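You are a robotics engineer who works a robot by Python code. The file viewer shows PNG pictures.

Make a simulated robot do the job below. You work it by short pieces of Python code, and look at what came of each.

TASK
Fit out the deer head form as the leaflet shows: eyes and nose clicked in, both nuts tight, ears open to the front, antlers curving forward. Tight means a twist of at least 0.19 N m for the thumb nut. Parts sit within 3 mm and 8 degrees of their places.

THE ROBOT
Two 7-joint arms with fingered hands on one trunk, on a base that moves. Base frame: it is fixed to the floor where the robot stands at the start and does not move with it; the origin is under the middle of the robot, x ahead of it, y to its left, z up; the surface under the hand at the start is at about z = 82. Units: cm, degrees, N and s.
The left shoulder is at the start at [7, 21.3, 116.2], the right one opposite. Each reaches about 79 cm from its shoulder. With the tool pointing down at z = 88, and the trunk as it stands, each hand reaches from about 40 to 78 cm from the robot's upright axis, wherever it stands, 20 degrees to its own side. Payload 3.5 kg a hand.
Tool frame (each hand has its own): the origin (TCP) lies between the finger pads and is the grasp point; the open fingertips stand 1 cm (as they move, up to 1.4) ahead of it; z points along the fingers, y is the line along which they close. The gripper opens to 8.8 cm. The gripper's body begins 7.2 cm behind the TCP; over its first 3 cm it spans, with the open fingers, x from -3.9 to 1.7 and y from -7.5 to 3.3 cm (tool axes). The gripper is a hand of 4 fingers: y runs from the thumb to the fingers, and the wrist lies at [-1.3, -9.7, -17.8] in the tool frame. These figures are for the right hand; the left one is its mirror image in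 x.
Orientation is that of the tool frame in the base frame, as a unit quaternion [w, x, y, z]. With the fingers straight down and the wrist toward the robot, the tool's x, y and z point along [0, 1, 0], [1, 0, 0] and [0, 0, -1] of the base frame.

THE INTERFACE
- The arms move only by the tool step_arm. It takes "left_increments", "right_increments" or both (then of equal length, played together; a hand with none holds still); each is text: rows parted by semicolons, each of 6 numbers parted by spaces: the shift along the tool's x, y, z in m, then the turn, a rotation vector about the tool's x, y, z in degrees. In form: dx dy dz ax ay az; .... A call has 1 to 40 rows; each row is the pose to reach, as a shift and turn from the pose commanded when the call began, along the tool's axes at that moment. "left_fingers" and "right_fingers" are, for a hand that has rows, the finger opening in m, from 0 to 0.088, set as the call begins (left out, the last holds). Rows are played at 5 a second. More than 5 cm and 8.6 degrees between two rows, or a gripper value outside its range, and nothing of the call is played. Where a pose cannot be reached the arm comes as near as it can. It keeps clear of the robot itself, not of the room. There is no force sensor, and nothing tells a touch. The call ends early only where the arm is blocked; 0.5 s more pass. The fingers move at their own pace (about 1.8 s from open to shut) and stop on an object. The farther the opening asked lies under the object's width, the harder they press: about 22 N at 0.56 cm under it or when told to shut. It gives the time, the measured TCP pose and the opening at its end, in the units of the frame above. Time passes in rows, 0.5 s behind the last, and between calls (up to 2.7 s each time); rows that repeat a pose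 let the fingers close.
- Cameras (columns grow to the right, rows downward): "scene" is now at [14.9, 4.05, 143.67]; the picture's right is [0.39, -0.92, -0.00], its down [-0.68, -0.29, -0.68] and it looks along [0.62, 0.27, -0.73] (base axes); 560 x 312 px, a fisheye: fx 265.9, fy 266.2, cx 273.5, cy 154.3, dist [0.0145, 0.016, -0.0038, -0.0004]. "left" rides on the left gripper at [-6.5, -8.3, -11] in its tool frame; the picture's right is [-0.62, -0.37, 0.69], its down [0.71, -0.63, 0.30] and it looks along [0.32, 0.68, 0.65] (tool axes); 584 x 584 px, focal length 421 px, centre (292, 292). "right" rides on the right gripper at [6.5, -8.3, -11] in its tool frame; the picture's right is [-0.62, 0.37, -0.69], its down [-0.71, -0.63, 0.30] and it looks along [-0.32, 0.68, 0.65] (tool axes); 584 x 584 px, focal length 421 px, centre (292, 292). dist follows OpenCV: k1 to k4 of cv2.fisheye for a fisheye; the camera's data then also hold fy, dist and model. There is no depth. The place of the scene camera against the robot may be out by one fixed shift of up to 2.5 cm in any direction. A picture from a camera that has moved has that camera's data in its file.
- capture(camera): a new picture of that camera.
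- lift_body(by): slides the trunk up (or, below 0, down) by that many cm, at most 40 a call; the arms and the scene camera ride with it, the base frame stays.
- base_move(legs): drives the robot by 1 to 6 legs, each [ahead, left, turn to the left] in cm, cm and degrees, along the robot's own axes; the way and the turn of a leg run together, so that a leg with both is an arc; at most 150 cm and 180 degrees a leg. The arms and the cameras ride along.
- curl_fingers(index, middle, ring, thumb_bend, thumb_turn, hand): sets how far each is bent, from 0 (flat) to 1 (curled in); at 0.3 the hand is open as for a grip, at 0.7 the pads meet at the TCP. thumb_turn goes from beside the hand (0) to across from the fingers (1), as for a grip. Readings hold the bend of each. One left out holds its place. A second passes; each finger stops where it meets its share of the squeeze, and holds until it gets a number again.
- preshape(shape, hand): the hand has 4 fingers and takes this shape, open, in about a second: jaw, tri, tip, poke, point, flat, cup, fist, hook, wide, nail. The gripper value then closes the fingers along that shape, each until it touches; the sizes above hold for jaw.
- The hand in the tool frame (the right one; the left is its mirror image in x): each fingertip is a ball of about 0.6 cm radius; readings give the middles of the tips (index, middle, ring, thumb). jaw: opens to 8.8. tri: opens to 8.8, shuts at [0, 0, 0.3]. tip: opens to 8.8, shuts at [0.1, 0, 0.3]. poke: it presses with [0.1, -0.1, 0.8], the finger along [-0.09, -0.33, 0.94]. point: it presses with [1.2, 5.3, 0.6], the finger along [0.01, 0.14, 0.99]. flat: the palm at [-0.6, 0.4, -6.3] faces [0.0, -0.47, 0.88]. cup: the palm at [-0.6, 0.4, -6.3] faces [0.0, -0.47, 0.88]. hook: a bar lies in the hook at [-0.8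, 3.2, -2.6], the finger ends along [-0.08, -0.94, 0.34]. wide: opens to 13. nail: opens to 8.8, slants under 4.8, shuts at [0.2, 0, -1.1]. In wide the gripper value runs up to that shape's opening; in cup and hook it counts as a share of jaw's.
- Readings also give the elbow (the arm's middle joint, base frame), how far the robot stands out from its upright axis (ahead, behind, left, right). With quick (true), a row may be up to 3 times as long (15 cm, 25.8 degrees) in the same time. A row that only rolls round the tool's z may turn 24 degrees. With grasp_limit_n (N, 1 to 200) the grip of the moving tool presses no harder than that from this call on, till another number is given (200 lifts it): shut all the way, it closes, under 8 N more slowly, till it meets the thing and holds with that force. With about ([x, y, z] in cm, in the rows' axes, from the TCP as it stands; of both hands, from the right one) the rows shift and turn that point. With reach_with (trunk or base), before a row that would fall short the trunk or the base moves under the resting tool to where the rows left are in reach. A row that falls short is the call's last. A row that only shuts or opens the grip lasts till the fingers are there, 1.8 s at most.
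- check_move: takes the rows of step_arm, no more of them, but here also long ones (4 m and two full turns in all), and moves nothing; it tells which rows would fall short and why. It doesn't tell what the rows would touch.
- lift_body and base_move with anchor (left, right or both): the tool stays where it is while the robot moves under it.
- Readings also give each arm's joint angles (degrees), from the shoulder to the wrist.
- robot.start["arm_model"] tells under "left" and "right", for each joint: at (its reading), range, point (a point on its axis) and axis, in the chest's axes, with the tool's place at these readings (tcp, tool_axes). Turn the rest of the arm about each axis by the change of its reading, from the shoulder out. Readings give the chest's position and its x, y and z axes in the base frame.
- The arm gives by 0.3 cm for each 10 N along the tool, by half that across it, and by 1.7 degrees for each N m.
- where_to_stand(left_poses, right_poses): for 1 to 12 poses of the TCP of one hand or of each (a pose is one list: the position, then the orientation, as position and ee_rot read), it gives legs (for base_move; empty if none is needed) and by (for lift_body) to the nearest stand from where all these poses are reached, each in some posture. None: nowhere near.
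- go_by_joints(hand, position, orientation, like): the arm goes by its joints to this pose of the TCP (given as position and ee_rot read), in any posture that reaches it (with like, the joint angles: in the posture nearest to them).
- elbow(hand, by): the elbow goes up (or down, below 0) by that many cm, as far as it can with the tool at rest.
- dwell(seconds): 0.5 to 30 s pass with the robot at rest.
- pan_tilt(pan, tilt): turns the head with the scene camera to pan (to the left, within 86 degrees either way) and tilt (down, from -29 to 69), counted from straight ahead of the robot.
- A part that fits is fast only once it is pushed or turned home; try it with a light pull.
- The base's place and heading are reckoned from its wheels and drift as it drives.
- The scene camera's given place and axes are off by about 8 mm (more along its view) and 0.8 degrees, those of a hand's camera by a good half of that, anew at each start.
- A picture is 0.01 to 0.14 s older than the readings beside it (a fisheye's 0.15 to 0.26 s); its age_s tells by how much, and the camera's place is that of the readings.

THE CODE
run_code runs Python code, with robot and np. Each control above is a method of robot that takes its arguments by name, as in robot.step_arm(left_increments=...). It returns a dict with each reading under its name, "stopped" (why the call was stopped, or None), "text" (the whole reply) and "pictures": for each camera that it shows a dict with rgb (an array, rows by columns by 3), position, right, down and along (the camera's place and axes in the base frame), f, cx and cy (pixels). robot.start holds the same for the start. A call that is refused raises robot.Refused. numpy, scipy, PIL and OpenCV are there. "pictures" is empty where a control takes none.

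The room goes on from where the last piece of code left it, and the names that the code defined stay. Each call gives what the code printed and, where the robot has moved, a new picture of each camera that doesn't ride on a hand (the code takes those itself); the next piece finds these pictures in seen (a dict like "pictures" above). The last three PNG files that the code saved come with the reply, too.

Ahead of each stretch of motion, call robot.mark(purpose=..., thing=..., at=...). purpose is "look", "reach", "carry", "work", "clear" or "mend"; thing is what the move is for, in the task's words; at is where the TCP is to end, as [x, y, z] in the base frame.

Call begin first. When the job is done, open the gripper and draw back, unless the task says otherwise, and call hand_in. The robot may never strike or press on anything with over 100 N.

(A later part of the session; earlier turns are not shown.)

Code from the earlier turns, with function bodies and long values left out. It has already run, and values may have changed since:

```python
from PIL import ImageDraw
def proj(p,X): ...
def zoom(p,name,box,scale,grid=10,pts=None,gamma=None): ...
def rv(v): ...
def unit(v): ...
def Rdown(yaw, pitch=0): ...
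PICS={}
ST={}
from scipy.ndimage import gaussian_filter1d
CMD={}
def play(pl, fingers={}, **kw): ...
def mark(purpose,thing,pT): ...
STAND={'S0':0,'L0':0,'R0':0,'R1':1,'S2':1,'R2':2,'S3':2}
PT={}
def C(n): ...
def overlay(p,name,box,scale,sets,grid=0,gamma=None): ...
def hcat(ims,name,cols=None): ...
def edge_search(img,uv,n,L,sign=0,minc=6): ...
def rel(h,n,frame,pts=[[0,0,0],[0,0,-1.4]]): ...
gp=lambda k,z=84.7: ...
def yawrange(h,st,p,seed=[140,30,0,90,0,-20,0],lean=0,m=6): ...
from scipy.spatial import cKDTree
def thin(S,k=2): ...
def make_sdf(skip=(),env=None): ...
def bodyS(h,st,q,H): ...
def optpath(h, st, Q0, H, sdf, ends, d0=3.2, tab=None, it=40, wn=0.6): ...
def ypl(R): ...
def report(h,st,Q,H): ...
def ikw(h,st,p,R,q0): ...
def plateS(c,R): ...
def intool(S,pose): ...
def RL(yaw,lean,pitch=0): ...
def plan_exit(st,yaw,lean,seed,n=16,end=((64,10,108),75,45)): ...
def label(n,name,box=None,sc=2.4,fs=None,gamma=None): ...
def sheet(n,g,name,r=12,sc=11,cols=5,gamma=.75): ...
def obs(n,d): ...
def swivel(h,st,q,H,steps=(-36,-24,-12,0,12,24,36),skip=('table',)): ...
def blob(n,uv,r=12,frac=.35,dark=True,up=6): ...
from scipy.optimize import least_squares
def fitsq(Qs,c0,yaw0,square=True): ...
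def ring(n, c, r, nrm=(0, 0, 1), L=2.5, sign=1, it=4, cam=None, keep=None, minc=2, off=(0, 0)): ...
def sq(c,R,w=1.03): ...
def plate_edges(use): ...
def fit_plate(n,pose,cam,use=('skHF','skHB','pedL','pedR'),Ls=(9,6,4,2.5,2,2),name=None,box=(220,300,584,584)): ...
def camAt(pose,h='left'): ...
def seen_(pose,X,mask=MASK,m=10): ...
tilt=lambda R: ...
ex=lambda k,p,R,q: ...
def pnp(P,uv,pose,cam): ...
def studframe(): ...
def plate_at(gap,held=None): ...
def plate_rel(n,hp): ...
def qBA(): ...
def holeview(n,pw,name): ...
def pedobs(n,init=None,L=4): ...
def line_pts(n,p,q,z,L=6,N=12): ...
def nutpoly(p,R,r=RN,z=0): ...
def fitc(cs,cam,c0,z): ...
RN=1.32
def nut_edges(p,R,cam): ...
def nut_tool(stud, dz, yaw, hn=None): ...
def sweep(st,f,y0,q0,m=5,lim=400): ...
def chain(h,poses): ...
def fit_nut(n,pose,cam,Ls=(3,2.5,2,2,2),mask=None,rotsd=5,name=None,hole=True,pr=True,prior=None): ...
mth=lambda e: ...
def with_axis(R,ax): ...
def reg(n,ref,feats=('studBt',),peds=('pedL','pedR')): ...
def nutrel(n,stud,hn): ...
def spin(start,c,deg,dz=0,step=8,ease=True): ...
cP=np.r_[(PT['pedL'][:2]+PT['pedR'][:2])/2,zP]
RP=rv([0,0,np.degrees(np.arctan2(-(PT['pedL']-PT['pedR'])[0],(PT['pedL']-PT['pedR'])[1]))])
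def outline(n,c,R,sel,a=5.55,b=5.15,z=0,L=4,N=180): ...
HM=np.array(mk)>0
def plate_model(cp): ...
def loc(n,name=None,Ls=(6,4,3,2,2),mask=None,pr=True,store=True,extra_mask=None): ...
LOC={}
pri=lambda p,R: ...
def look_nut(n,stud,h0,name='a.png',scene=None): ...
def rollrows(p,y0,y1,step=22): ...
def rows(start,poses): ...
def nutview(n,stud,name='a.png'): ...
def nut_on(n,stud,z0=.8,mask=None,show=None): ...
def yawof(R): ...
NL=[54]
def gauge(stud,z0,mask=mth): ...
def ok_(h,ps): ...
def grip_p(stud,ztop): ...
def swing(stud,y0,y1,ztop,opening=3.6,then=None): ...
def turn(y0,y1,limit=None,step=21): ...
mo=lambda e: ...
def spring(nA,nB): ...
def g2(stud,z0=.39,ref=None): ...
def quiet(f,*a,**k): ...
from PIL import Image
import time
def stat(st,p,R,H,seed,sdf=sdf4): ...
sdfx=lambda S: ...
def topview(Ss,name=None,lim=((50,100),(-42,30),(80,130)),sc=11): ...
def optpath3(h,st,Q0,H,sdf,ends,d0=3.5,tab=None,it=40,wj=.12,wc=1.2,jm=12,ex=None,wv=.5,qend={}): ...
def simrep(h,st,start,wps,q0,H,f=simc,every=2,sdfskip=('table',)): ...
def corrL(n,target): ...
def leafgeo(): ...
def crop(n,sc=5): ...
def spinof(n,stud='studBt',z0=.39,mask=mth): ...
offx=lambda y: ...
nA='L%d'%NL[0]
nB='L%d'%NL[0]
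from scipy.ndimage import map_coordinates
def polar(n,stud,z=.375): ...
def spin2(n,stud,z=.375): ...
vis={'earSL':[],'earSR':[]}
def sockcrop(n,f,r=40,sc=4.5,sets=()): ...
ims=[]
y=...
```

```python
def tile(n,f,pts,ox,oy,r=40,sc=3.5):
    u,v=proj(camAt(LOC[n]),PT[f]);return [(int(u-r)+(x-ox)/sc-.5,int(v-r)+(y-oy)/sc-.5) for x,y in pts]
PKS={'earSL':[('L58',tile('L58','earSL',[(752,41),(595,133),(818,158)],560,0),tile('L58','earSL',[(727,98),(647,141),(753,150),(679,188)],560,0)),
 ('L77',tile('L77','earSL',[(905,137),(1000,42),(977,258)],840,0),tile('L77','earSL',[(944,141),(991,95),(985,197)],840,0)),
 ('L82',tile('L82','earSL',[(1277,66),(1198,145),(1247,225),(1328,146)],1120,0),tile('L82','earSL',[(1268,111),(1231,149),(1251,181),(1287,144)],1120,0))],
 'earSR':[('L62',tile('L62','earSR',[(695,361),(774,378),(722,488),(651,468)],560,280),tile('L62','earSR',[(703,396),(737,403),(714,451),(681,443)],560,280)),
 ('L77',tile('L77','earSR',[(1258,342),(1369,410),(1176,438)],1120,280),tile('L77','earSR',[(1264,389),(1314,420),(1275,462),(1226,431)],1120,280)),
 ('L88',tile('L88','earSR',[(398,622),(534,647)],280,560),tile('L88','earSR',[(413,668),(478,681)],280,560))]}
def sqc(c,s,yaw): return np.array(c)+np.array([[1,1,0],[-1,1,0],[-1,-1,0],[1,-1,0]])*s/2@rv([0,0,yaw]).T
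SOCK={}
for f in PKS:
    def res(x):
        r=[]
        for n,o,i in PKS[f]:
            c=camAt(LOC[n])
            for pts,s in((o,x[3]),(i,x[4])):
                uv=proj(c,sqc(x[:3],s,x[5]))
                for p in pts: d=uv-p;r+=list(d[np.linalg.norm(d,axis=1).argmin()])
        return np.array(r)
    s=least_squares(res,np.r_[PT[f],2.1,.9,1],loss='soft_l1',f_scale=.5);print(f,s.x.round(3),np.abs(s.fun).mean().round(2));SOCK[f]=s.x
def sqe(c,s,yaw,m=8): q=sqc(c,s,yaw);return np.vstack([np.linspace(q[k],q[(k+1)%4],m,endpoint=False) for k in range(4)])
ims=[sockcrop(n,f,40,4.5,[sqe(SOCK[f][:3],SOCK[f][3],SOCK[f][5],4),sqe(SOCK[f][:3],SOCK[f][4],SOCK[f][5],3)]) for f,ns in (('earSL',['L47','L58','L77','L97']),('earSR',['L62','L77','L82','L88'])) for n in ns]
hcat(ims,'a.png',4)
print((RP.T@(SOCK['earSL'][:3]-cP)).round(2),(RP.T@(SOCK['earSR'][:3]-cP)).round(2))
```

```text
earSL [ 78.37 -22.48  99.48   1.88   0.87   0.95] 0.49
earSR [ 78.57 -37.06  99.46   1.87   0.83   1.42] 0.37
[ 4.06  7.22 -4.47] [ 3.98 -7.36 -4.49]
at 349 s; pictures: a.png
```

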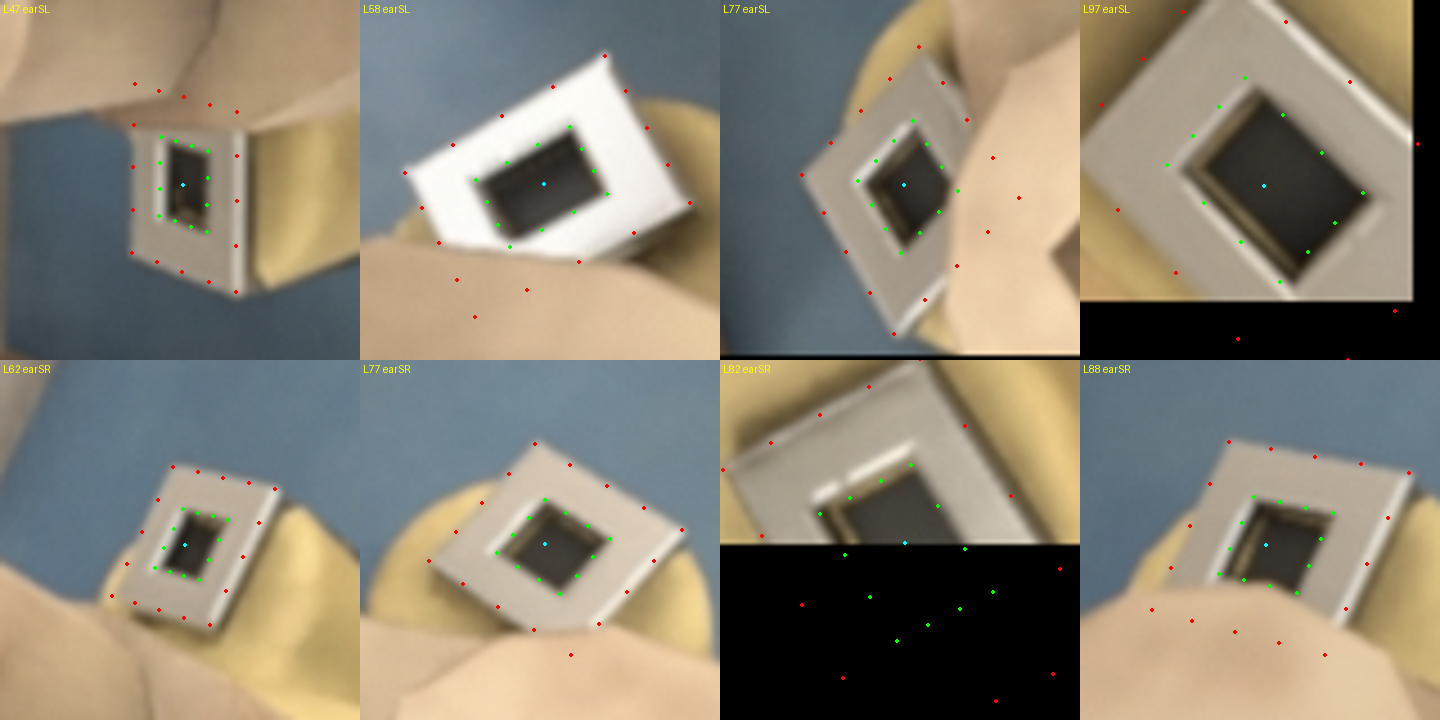

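```python
PT['earSL']=np.array([78.385,-22.47,99.47]);PT['earSR']=np.array([78.55,-37.05,99.46])
ctr=np.array([60.5,12.6,88]);cand=[]
for n in PICS:
    c=C(n);d=ctr-c['position']
    if d@c['along']<5: continue
    u,v=proj(c,ctr);H_,W_=PICS[n]['rgb'].shape[:2]
    if 0<u<W_ and 0<v<H_:
        ok=0
        for p in ([61,4,91],[61,21,91]):
            uu,vv=proj(c,np.array(p,float))
            if 3<uu<W_-4 and 3<vv<H_-4:
                px=PICS[n]['rgb'][int(vv)-2:int(vv)+3,int(uu)-2:int(uu)+3].reshape(-1,3).astype(float).mean(0);ok+=px[0]>px[1]*1.2
        if ok: cand.append((n,round(np.linalg.norm(d)),unit(d).round(2),ok,round(c['f']/np.linalg.norm(d),1)))
for x in sorted(cand,key=lambda x:-x[4])[:24]: print(x)
print({k:v for k,v in PT.items() if 'ear' in k or 'ant' in k})
```

```text
('R12', 24, array([ 0.53, -0.78, -0.33]), np.int64(1), np.float64(17.7))
('R13', 24, array([ 0.53, -0.78, -0.32]), np.int64(1), np.float64(17.7))
('R14', 24, array([ 0.52, -0.77, -0.35]), np.int64(1), np.float64(17.5))
('R7', 24, array([ 0.51, -0.76, -0.39]), np.int64(1), np.float64(17.4))
('R8', 24, array([ 0.52, -0.77, -0.37]), np.int64(1), np.float64(17.4))
('R9', 24, array([ 0.52, -0.76, -0.38]), np.int64(1), np.float64(17.4))
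('R11', 25, array([ 0.51, -0.75, -0.42]), np.int64(2), np.float64(17.1))
('R15', 25, array([ 0.51, -0.76, -0.41]), np.int64(2), np.float64(17.1))
('R10', 26, array([ 0.5 , -0.71, -0.5 ]), np.int64(2), np.float64(16.2))
('R6', 29, array([ 0.5 , -0.7 , -0.51]), np.int64(2), np.float64(14.8))
('R5', 33, array([ 0.46, -0.6 , -0.65]), np.int64(2), np.float64(12.7))
('R4', 43, array([ 0.49, -0.42, -0.76]), np.int64(2), np.float64(9.8))
('L0', 50, array([ 0.48, -0.19, -0.86]), np.int64(2), np.float64(8.4))
('L1', 52, array([ 0.55,  0.03, -0.83]), np.int64(2), np.float64(8.2))
('L52', 57, array([-0.34,  0.79, -0.5 ]), np.int64(1), np.float64(7.4))
('L53', 57, array([-0.34,  0.79, -0.5 ]), np.int64(1), np.float64(7.4))
('L54', 57, array([-0.35,  0.79, -0.5 ]), np.int64(1), np.float64(7.4))
('L58', 58, array([-0.33,  0.81, -0.49]), np.int64(2), np.float64(7.2))
('L59', 58, array([-0.33,  0.81, -0.49]), np.int64(2), np.float64(7.2))
('L61', 58, array([-0.33,  0.81, -0.49]), np.int64(2), np.float64(7.2))
('L55', 60, array([-0.28,  0.84, -0.47]), np.int64(2), np.float64(7.0))
('L56', 60, array([-0.29,  0.82, -0.49]), np.int64(2), np.float64(7.0))
('L57', 60, array([-0.29,  0.82, -0.49]), np.int64(2), np.float64(7.0))
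('L82', 63, array([-0.4 ,  0.79, -0.46]), np.int64(1), np.float64(6.7))
{'earLtip': array([62.02, 27.53, 93.91]), 'earRtip': array([62.39, -2.4 , 93.92]), 'antLbrow': array([74.77, 19.7 , 97.68]), 'antRbrow': array([74.9 ,  5.85, 97.75]), 'antRg2': array([ 74.77,  -1.95, 110.1 ]), 'antRg3': array([ 67.74,  -3.26, 108.37]), 'earblkFRt': array([58.28,  6.93, 85.05]), 'earblkFLb': array([58.19, 17.95, 81.88]), 'earblkFRb': array([58.38,  6.94, 81.85]), 'antblkFRt': array([73.81,  3.74, 85.81]), 'antblkFRb': array([74.21,  3.59, 81.88]), 'earblkFLt': array([58.65, 17.29, 84.34]), 'earSL': array([ 78.39, -22.47,  99.47]), 'earSR': array([ 78.55, -37.05,  99.46]), 'antLg2': array([ 74.4 ,  27.43, 110.15]), 'antLg3': array([ 67.39,  28.59, 108.37]), 'antLtip': array([ 59.25,  22.95, 102.44]), 'antRtip': array([ 59.52,   2.22, 102.42]), 'antRbase': array([76.05,  7.3 , 86.23]), 'antLbase': array([75.62, 18.27, 86.39])}
at 349 s; pictures: none, as the robot has not moved
```

```python
ims=[]
for n in ['R10','R6','R5','R4','L0','L1']:
    c=C(n);P=np.array([[60,-3,94],[60,28,94],[58,6,82],[58,19,82],[62,28,96],[62,-3,96]],float);uv=proj(c,P);lo=np.maximum(uv.min(0)-15,0);hi=np.minimum(uv.max(0)+15,584);s=560/max(hi-lo)
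    im=zoom(PICS[n],None,(*lo,*hi),s,0,gamma=.85);ImageDraw.Draw(im).text((3,3),n,fill=(255,255,0));ims.append(im)
hcat(ims,'a.png',3)
best=[]
for n in PICS:
    c=C(n);p=np.array([88,12,122.]);d=p-c['position']
    if d@c['along']>5:
        u,v=proj(c,p);H_,W_=PICS[n]['rgb'].shape[:2]
        if 0<u<W_ and 0<v<H_: best.append((round(c['f']/np.linalg.norm(d),1),n))
print(sorted(best)[::-1][:10])
```

```text
[(np.float64(12.6), 'R3'), (np.float64(9.1), 'R16'), (np.float64(7.9), 'L0'), (np.float64(3.8), 'S32'), (np.float64(3.8), 'S31'), (np.float64(3.8), 'S30'), (np.float64(3.8), 'S29'), (np.float64(3.8), 'S28'), (np.float64(3.8), 'S27'), (np.float64(3.8), 'S26')]
at 349 s; pictures: a.png
```

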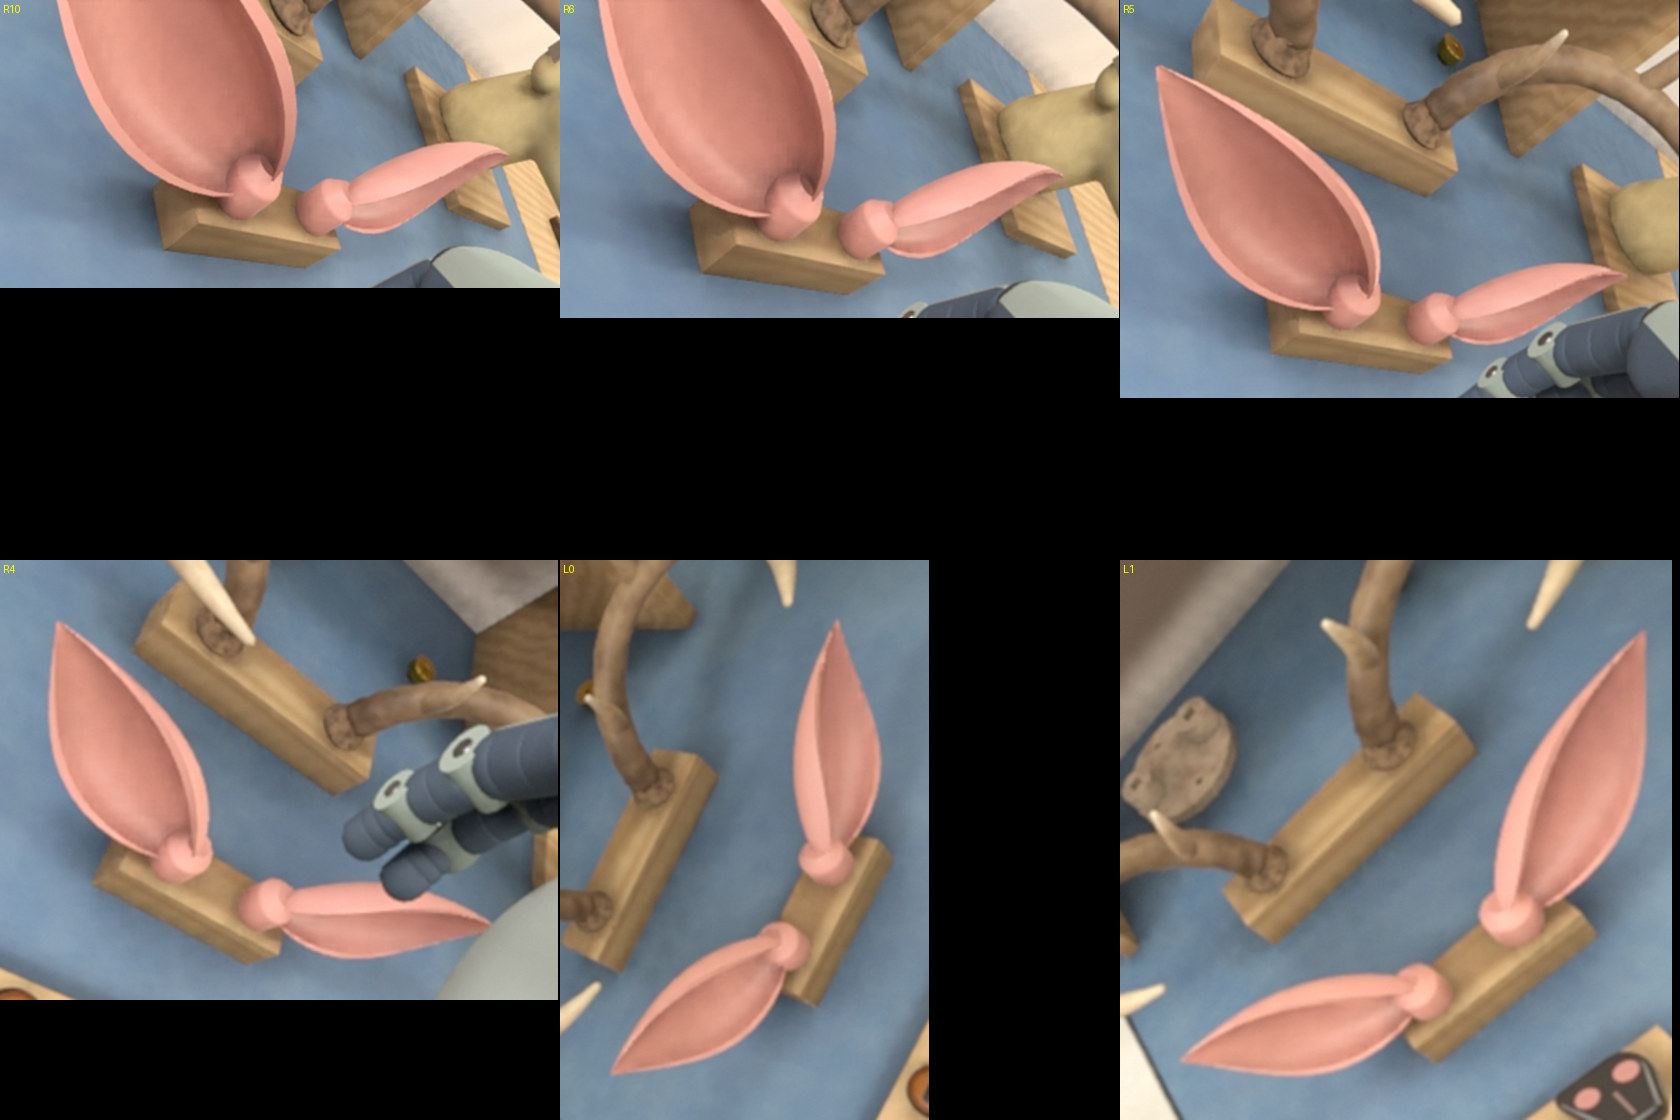

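```python
ims=[]
for n in ['R12','R10','R6','L1']:
    c=C(n);u,v=proj(c,np.array([60.3,12.6,86.5]));r=421/np.linalg.norm(c['position']-[60.3,12.6,86.5])*5.5
    im=zoom(PICS[n],None,(u-r,v-r*.7,u+r,v+r*.7),380/r,10,gamma=1.1);ImageDraw.Draw(im).text((30,30),n,fill=(255,255,0));ims.append(im)
hcat(ims,'a.png',2)
hcat([Image.fromarray(PICS[n]['rgb']).resize((876,876),Image.BICUBIC) for n in ('R3','L0')],'b.png')
```

```text
at 349 s; pictures: a.png, b.png
```

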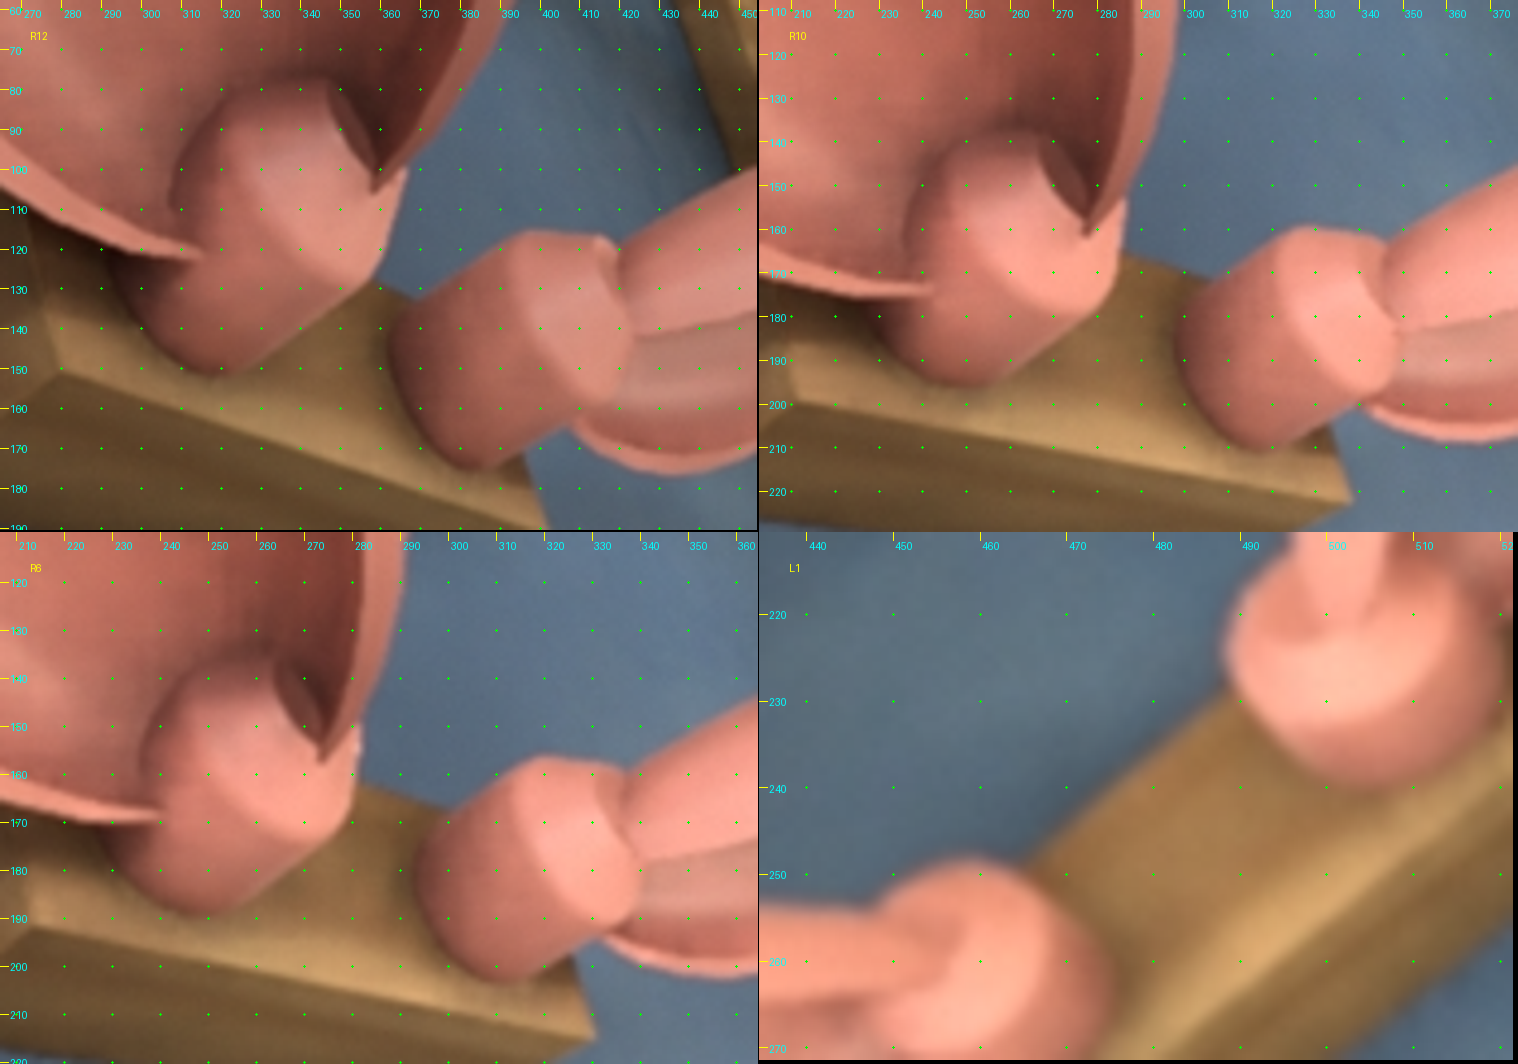

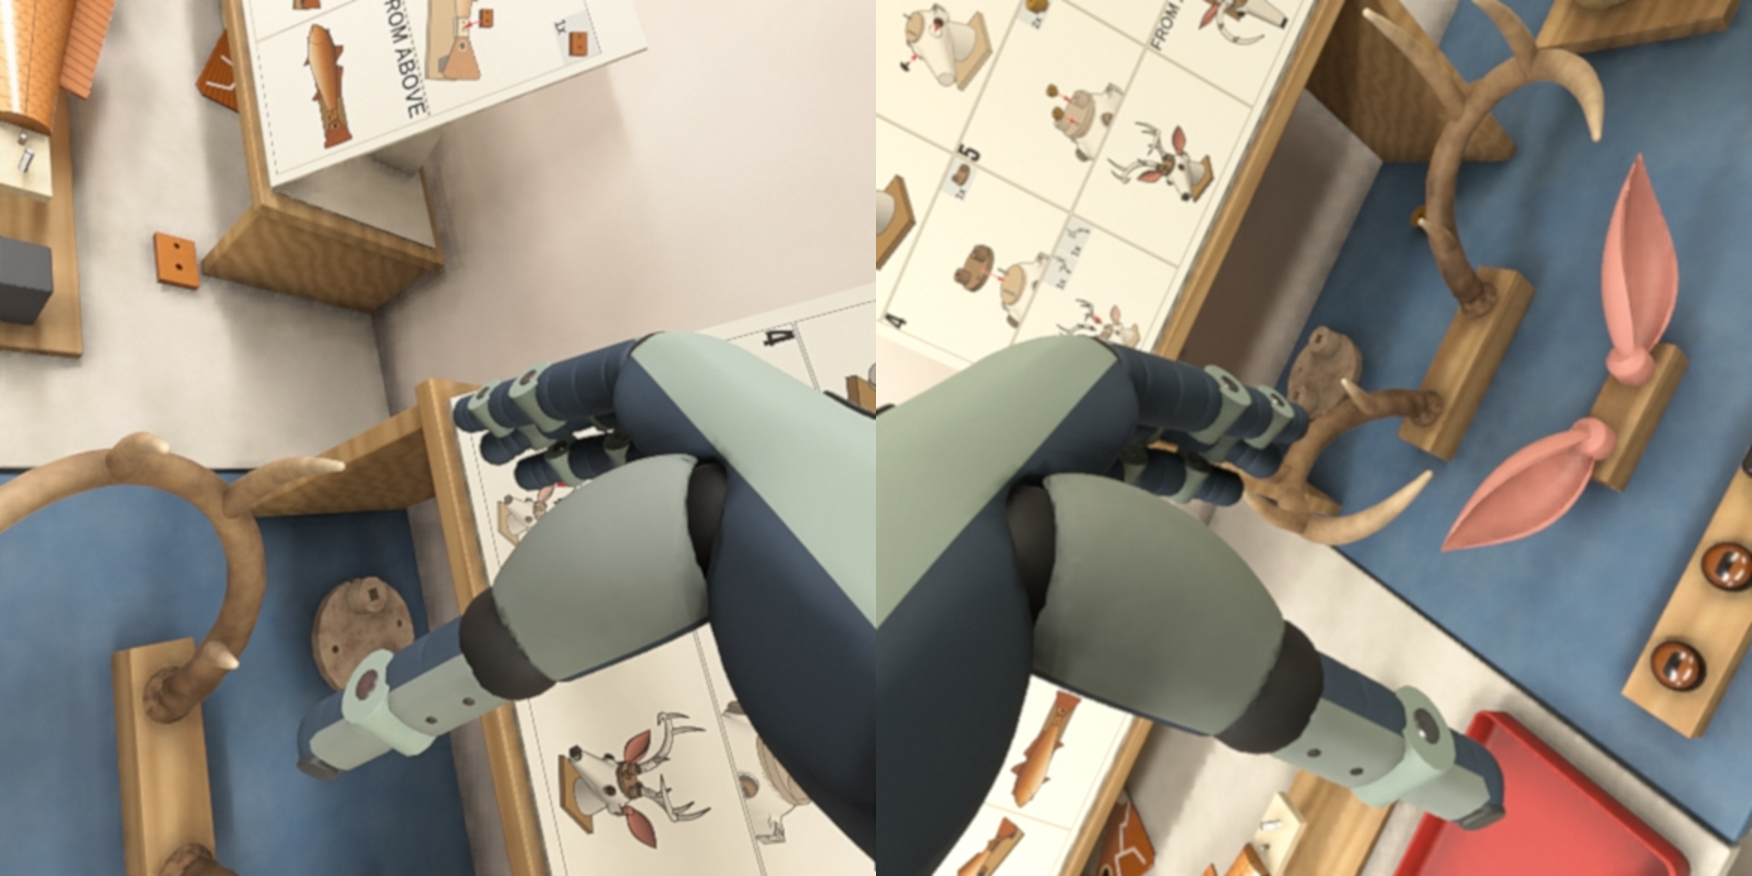

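```python
import cv2
def pinkmask(n):
    a=PICS[n]['rgb'].astype(float);r,g,b=a[...,0],a[...,1],a[...,2]
    return (r>g*1.28)&(g-b<(r-g)*.42)&(r>45)
views=['R12','R10','R6','R5','R4','L0','L1','L58','L55','L82','R1','R2']
ims=[]
for n in views:
    a=PICS[n]['rgb'].copy();m=pinkmask(n);e=m^cv2.erode(m.astype('uint8'),np.ones((3,3))).astype(bool);a[e]=[0,255,0]
    im=Image.fromarray(a).resize((420,420));ImageDraw.Draw(im).text((3,3),n,fill=(255,255,0));ims.append(im)
hcat(ims,'a.png',4);print({n:STAND[n] for n in views})
```

```text
{'R12': 3, 'R10': 3, 'R6': 3, 'R5': 3, 'R4': 3, 'L0': 0, 'L1': 4, 'L58': 6, 'L55': 6, 'L82': 6, 'R1': 1, 'R2': 2}
at 349 s; pictures: a.png
```

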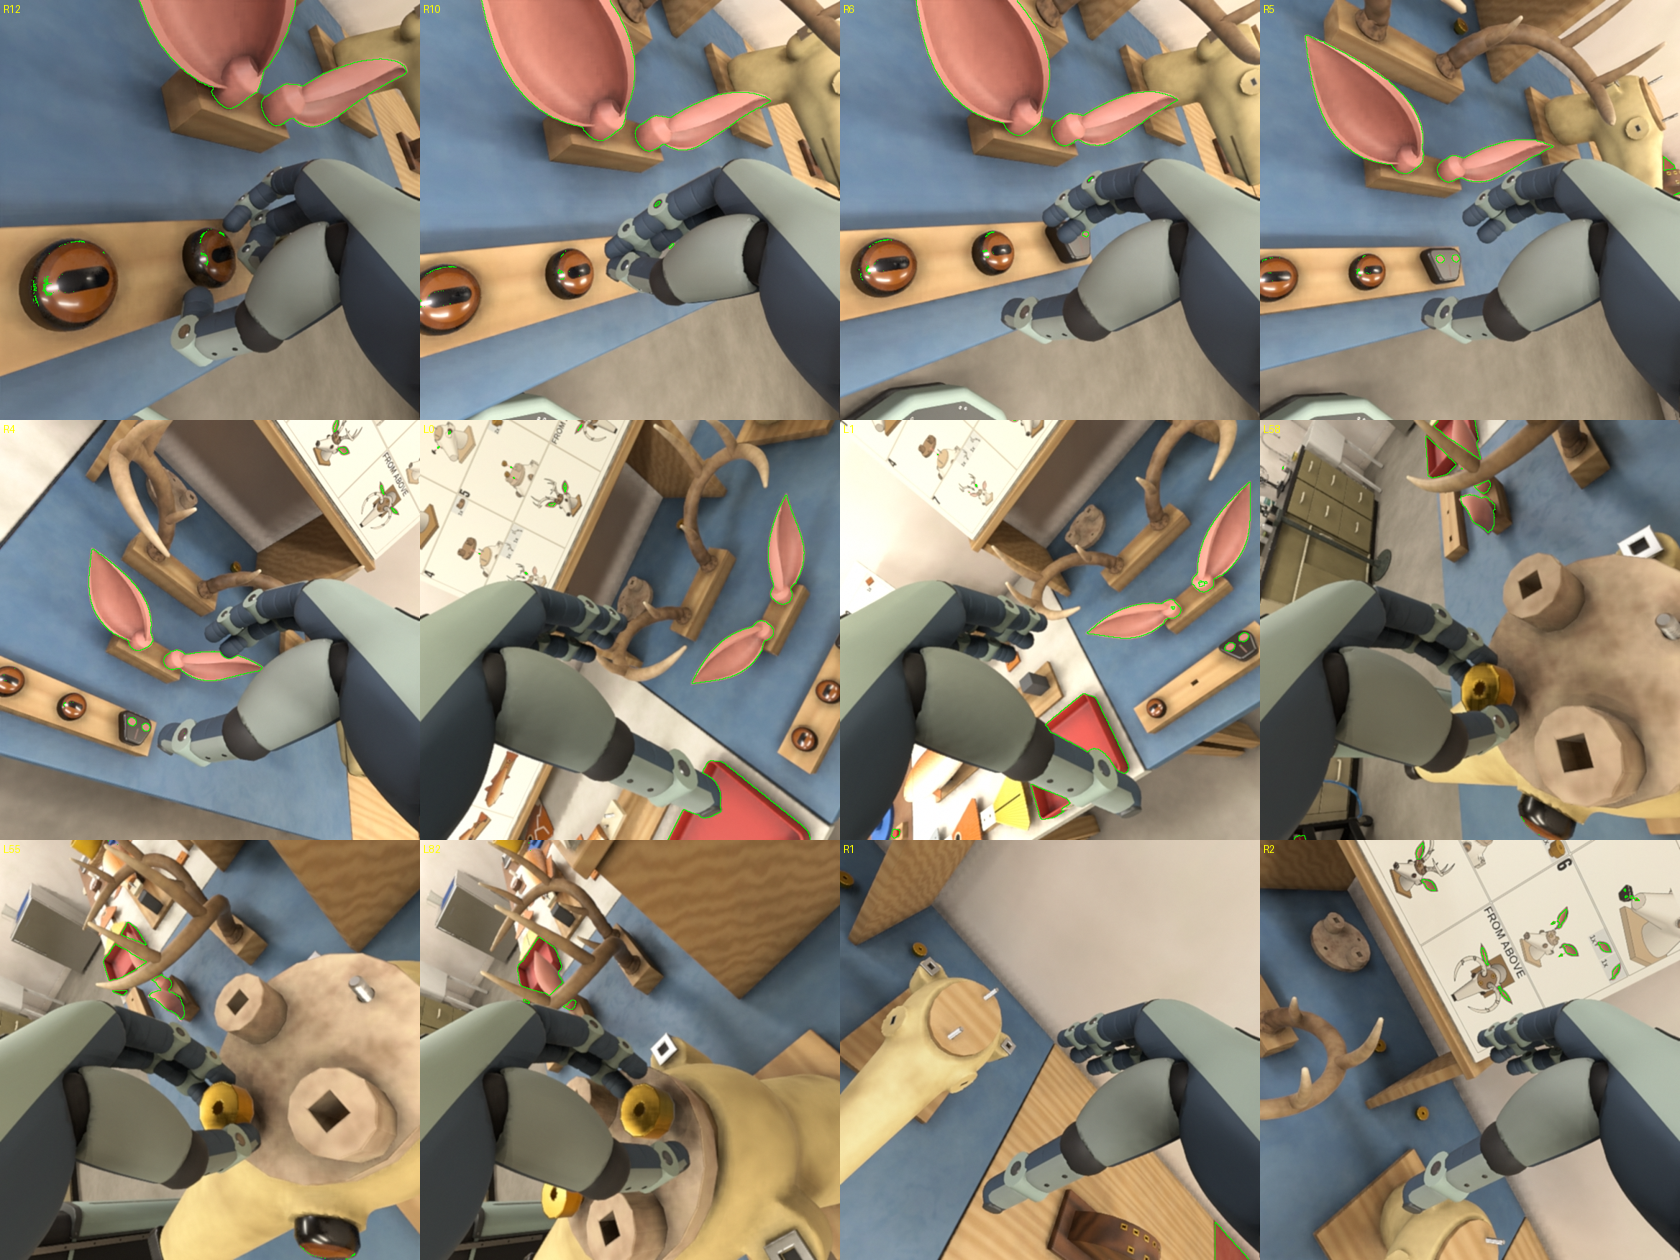

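```python
from scipy.interpolate import PchipInterpolator as PC
from scipy.spatial import ConvexHull
TS=np.array([0,.1,.25,.45,.65,.85,1.])
def ear_parts(g,side,nt=17,na=9):
    # ear frame: origin under the knob on its axis, x back (a), y left (b), z up; side +1 = shell toward +b. Returns convex pieces
    r0,r1,r2,h1,h2=g[:5];B=g[5:8];T=g[8:11];roll=g[11];w=np.r_[g[12:18],.02];d=np.r_[g[18:24],.02];bend=g[24:26];arc=g[26]
    t=np.linspace(0,2*np.pi,24,endpoint=False);ring=lambda r,z:np.c_[r*np.cos(t),r*np.sin(t),0*t+z]
    knob=np.vstack([ring(r0,0),ring(r1,h1),ring(r2,h2)])
    u=unit(T-B);f=unit(np.array([1.,0,0])-u*u[0]);s=np.cross(f,u);f,s=np.cos(roll)*f+np.sin(roll)*s,np.cos(roll)*s-np.sin(roll)*f
    tt=np.linspace(0,1,nt);ph=np.linspace(-1,1,na)*arc;W,D=PC(TS,w)(tt),PC(TS,d)(tt)
    sec=[B+x*(T-B)+4*x*(1-x)*(bend[0]*f+bend[1]*s)+np.outer(Wk*np.sin(ph)/np.sin(min(arc,np.pi/2)),s)+np.outer(Dk*(np.cos(ph)-np.cos(arc))/(1-np.cos(arc)),f) for x,Wk,Dk in zip(tt,W,D)]
    M=np.array([1,side,1.]);return [knob*M]+[np.vstack([sec[k],sec[k+1]])*M for k in range(nt-1)]
def sil_sd(cam,pieces,pts):
    # signed pixel distance of pts to the union of the projected convex pieces
    best=np.full(len(pts),1e9)
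    for P in pieces:
        uv=proj(cam,P).astype('float32');h=cv2.convexHull(uv)[:,0,:].astype(float);e=np.roll(h,-1,0)-h;L=np.linalg.norm(e,axis=1)+1e-9
        d=pts[:,None]-h[None];tt=np.clip((d*e).sum(2)/L**2,0,1);dist=np.linalg.norm(d-tt[...,None]*e,axis=2).min(1)
        cr=e[:,0]*d[...,1]-e[:,1]*d[...,0];ins=(cr>=0).all(1)|(cr<=0).all(1);best=np.minimum(best,np.where(ins,-dist,dist))
    return best
def subcont(n,m,step=3):
    # sub-pixel outline of a mask
    a=PICS[n]['rgb'].astype(float);cs=cv2.findContours(m.astype('uint8'),cv2.RETR_EXTERNAL,cv2.CHAIN_APPROX_NONE)[0];out=[]
    for c in cs:
        c=c[:,0,:].astype(float)
        if len(c)<60: continue
        s=gaussian_filter1d(c,2,axis=0,mode='wrap');t=np.roll(s,-1,0)-np.roll(s,1,0);nn=np.c_[t[:,1],-t[:,0]];nn/=np.linalg.norm(nn,axis=1)[:,None]+1e-9
        s,nn=s[::step],nn[::step];k=(s.min(1)>5)&(s[:,0]<a.shape[1]-6)&(s[:,1]<a.shape[0]-6)
        if k.sum()<5: continue
        e,ok=edge_search(a,s[k],nn[k],2,0,3);out.append(e[ok])
    return np.vstack(out)
g0=np.r_[1.3,1.3,.6,2.0,2.8, 0,.3,1.7, 2,11.9,8.8, 0, 1.0,2.0,2.8,2.9,2.3,1.2, .8,1.4,1.9,2,1.7,.9, -.3,0, 1.5]
EV=['R12','R10','R6','R5','R4','L0','L1'];EC={};CAMS={n:C(n) for n in EV}
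posL,posR=np.array([60.2,15.6,85.1]),np.array([60.3,9.6,85.1])
for n in EV:
    e=subcont(n,pinkmask(n),4);pcs=[P+posL for P in ear_parts(g0,1)]+[P+posR for P in ear_parts(g0,-1)];EC[n]=e[np.abs(sil_sd(CAMS[n],pcs,e))<25]
def place(g,x):
    # x: mid point, half gap, yaw, outward sag
    Rz=rv([0,0,x[4]]);return [(P@rv([-s*x[5],0,0]).T+[0,s*x[3],0])@Rz.T+x[:3] for s in (1,-1) for P in ear_parts(g,s)]
x0=np.r_[g0,60.25,12.6,85.1,3,.8,0,np.zeros(3*len(EV))]
def res(x):
    pcs=place(x[:27],x[27:33]);r=[sil_sd(CAMS[n],[P+x[33+3*k:36+3*k] for P in pcs],EC[n]) for k,n in enumerate(EV)]
    return np.r_[np.concatenate(r)/.5,x[33:]/.1,(x[:27]-g0)/1.,x[32]/2]
t0=time.time();sE=least_squares(res,x0,loss='soft_l1',f_scale=1.5,max_nfev=25,diff_step=None);print(time.time()-t0,sE.x.round(2),np.median(np.abs(sE.fun))*.5)
ims=[]
for k,n in enumerate(EV[:1]+EV[2:]):
    pcs=[P+sE.x[33+3*k:36+3*k] for P in place(sE.x[:27],sE.x[27:33])];uv=proj(CAMS[n],np.vstack(pcs));lo=np.maximum(uv.min(0)-10,0);hi=np.minimum(uv.max(0)+10,584)
    ims.append(overlay(PICS[n],None,(*lo,*hi),560/max(hi-lo),[uv,EC[n]]))
hcat(ims,'a.png',3)
```

```text
130.21391224861145 [ 1.33  1.3   0.61  1.67  2.68 -0.23 -0.57  2.    1.82 12.14  8.58 -0.62  0.98  1.96  2.74  3.4   2.69  1.34  0.8   1.4   1.93  1.92  1.57  0.86
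 -0.63  0.05  1.5  60.02 12.62 85.2   3.07  0.7   0.05 -0.12  0.04  0.21 -0.69 -0.63 -0.23 -0.19  0.25 -0.03 -0.02  0.22  0.14  0.02  0.01  0.
 -0.09 -0.   -0.1   0.04  0.09  0.04] 3.0430497629113953
at 349 s; pictures: a.png
```

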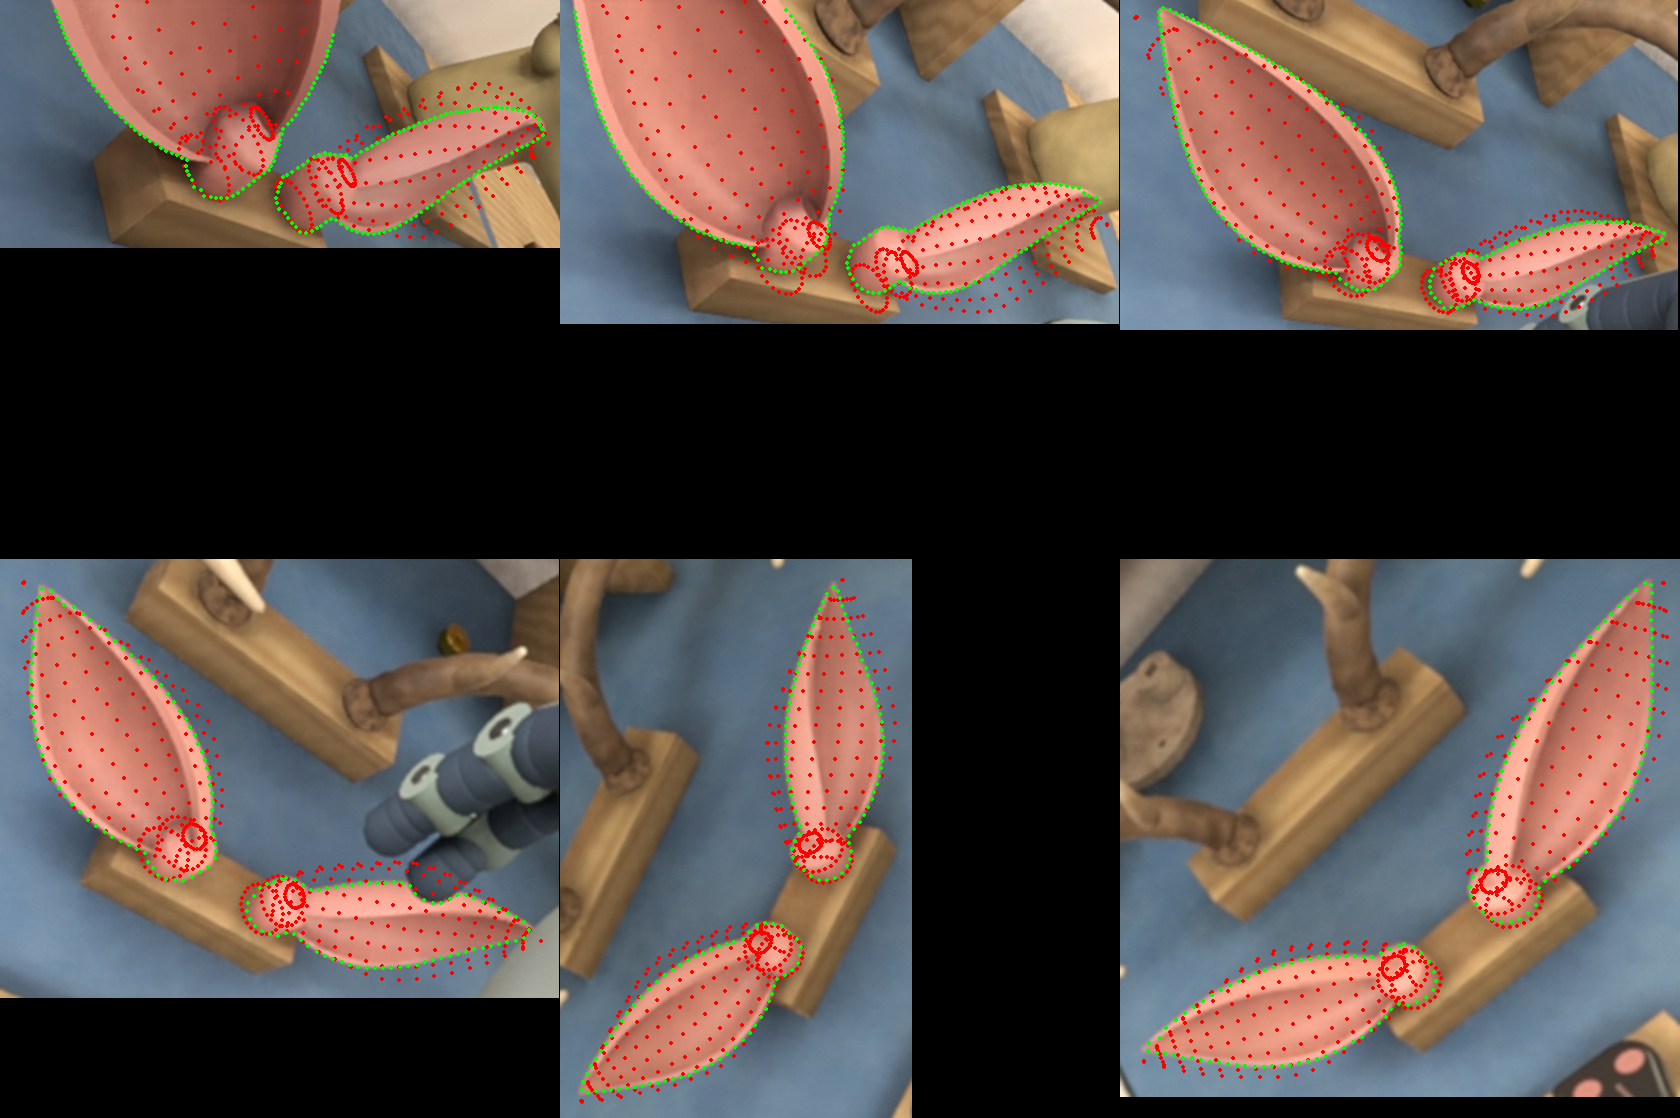

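```python
def outline_corr(cam,pieces,step=2.):
    # samples of the union's outline: (vertex i, vertex j, share), pixel, normal
    off=np.cumsum([0]+[len(P) for P in pieces]);UV=proj(cam,np.vstack(pieces));S=[];hs=[]
    for k in range(len(pieces)):
        uv=UV[off[k]:off[k+1]];h=cv2.convexHull(uv.astype('float32'),returnPoints=False,clockwise=False)[:,0]+off[k];hs.append(h)
        for i,j in zip(h,np.roll(h,-1)):
            L=np.linalg.norm(UV[j]-UV[i]);m=int(min(L/step,60))+1
            if L>1e-3: S+=[(i,j,(q+.5)/m,k) for q in range(m)]
    S=np.array(S);I,J,K=S[:,0].astype(int),S[:,1].astype(int),S[:,3].astype(int);s=S[:,2:3];p=UV[I]*(1-s)+UV[J]*s;e=UV[J]-UV[I];nn=np.c_[e[:,1],-e[:,0]]/np.linalg.norm(e,axis=1)[:,None]
    cen=np.array([UV[h].mean(0) for h in hs]);nn*=np.sign(((p-cen[K])*nn).sum(1))[:,None];q=p+nn*.15;keep=np.ones(len(p),bool)
    for k,h in enumerate(hs):
        H=UV[h];m=keep&(K!=k)&(q>=H.min(0)).all(1)&(q<=H.max(0)).all(1)
        if not m.any(): continue
        e=np.roll(H,-1,0)-H;d=q[m][:,None]-H[None];cr=e[:,0]*d[...,1]-e[:,1]*d[...,0];keep[np.where(m)[0][(cr>=0).all(1)|(cr<=0).all(1)]]=False
    return I[keep],J[keep],s[keep],p[keep],nn[keep]
def silfit(model,x0,views,prior,its=(20,12,8,5,4,3,3,2),sig=.5):
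    # model(x,k) -> convex pieces for view k; views: list of (cam, outline pixels)
    x=np.array(x0,float)
    for gate in its:
        cs=[]
        for k,(cam,E) in enumerate(views):
            I,J,s,p,nn=outline_corr(cam,model(x,k));d,i=cKDTree(p).query(E);ok=d<gate+1;i=i[ok];cs.append((I[i],J[i],s[i],nn[i],E[ok]))
        def res(x):
            r=[]
            for k,((cam,E),(I,J,s,nn,e)) in enumerate(zip(views,cs)):
                UV=proj(cam,np.vstack(model(x,k)));r.append(((UV[I]*(1-s)+UV[J]*s-e)*nn).sum(1)/sig)
            return np.r_[np.concatenate(r),prior(x)]
        o=least_squares(res,x,loss='soft_l1',f_scale=max(gate/3,1),max_nfev=4);x=o.x
    N=sum(len(c[0]) for c in cs);silfit.sd=np.sqrt(np.diag(np.linalg.pinv(o.jac.T@o.jac)));silfit.info=(N,sum(len(v[1]) for v in views),round(float(np.median(np.abs(o.fun[:N]))*sig),2));return x
from functools import lru_cache
@lru_cache(64)
def _pl(t): return place(np.array(t[:27]),np.array(t[27:33]))
model=lambda x,k:[P+x[33+3*k:36+3*k] for P in _pl(tuple(x[:33]))]
g0[11]=-.4;x0[:27]=g0
t0=time.time();xE=silfit(model,x0,[(CAMS[n],EC[n]) for n in EV],lambda x:np.r_[x[33:]/.03,(x[:27]-g0)/.5,x[32]/.5]);print(time.time()-t0,xE.round(2),silfit.info)
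ims=[]
for k,n in enumerate(EV):
    if n=='R10': continue
    p=outline_corr(CAMS[n],model(xE,k),1.5)[3];lo=np.maximum(p.min(0)-10,0);hi=np.minimum(p.max(0)+10,584)
    ims.append(overlay(PICS[n],None,(*lo,*hi),560/max(hi-lo),[p[::2]]))
hcat(ims,'a.png',3)
```

```text
3.023503303527832 [ 1.26  1.29  0.61  1.98  2.81 -0.14  0.37  1.66  2.18 11.9   8.62 -0.2   1.    2.04  2.72  3.15  2.43  1.21  0.8   1.4   1.9   2.    1.62  0.85
 -0.34 -0.03  1.25 60.11 12.51 85.22  3.14  0.78  0.04 -0.01  0.01  0.06 -0.03 -0.03 -0.01  0.02 -0.02 -0.    0.09  0.01  0.14 -0.02 -0.01 -0.02
 -0.05  0.04 -0.07 -0.06 -0.03 -0.04] (465, 1256, 1.1)
at 349 s; pictures: a.png
```

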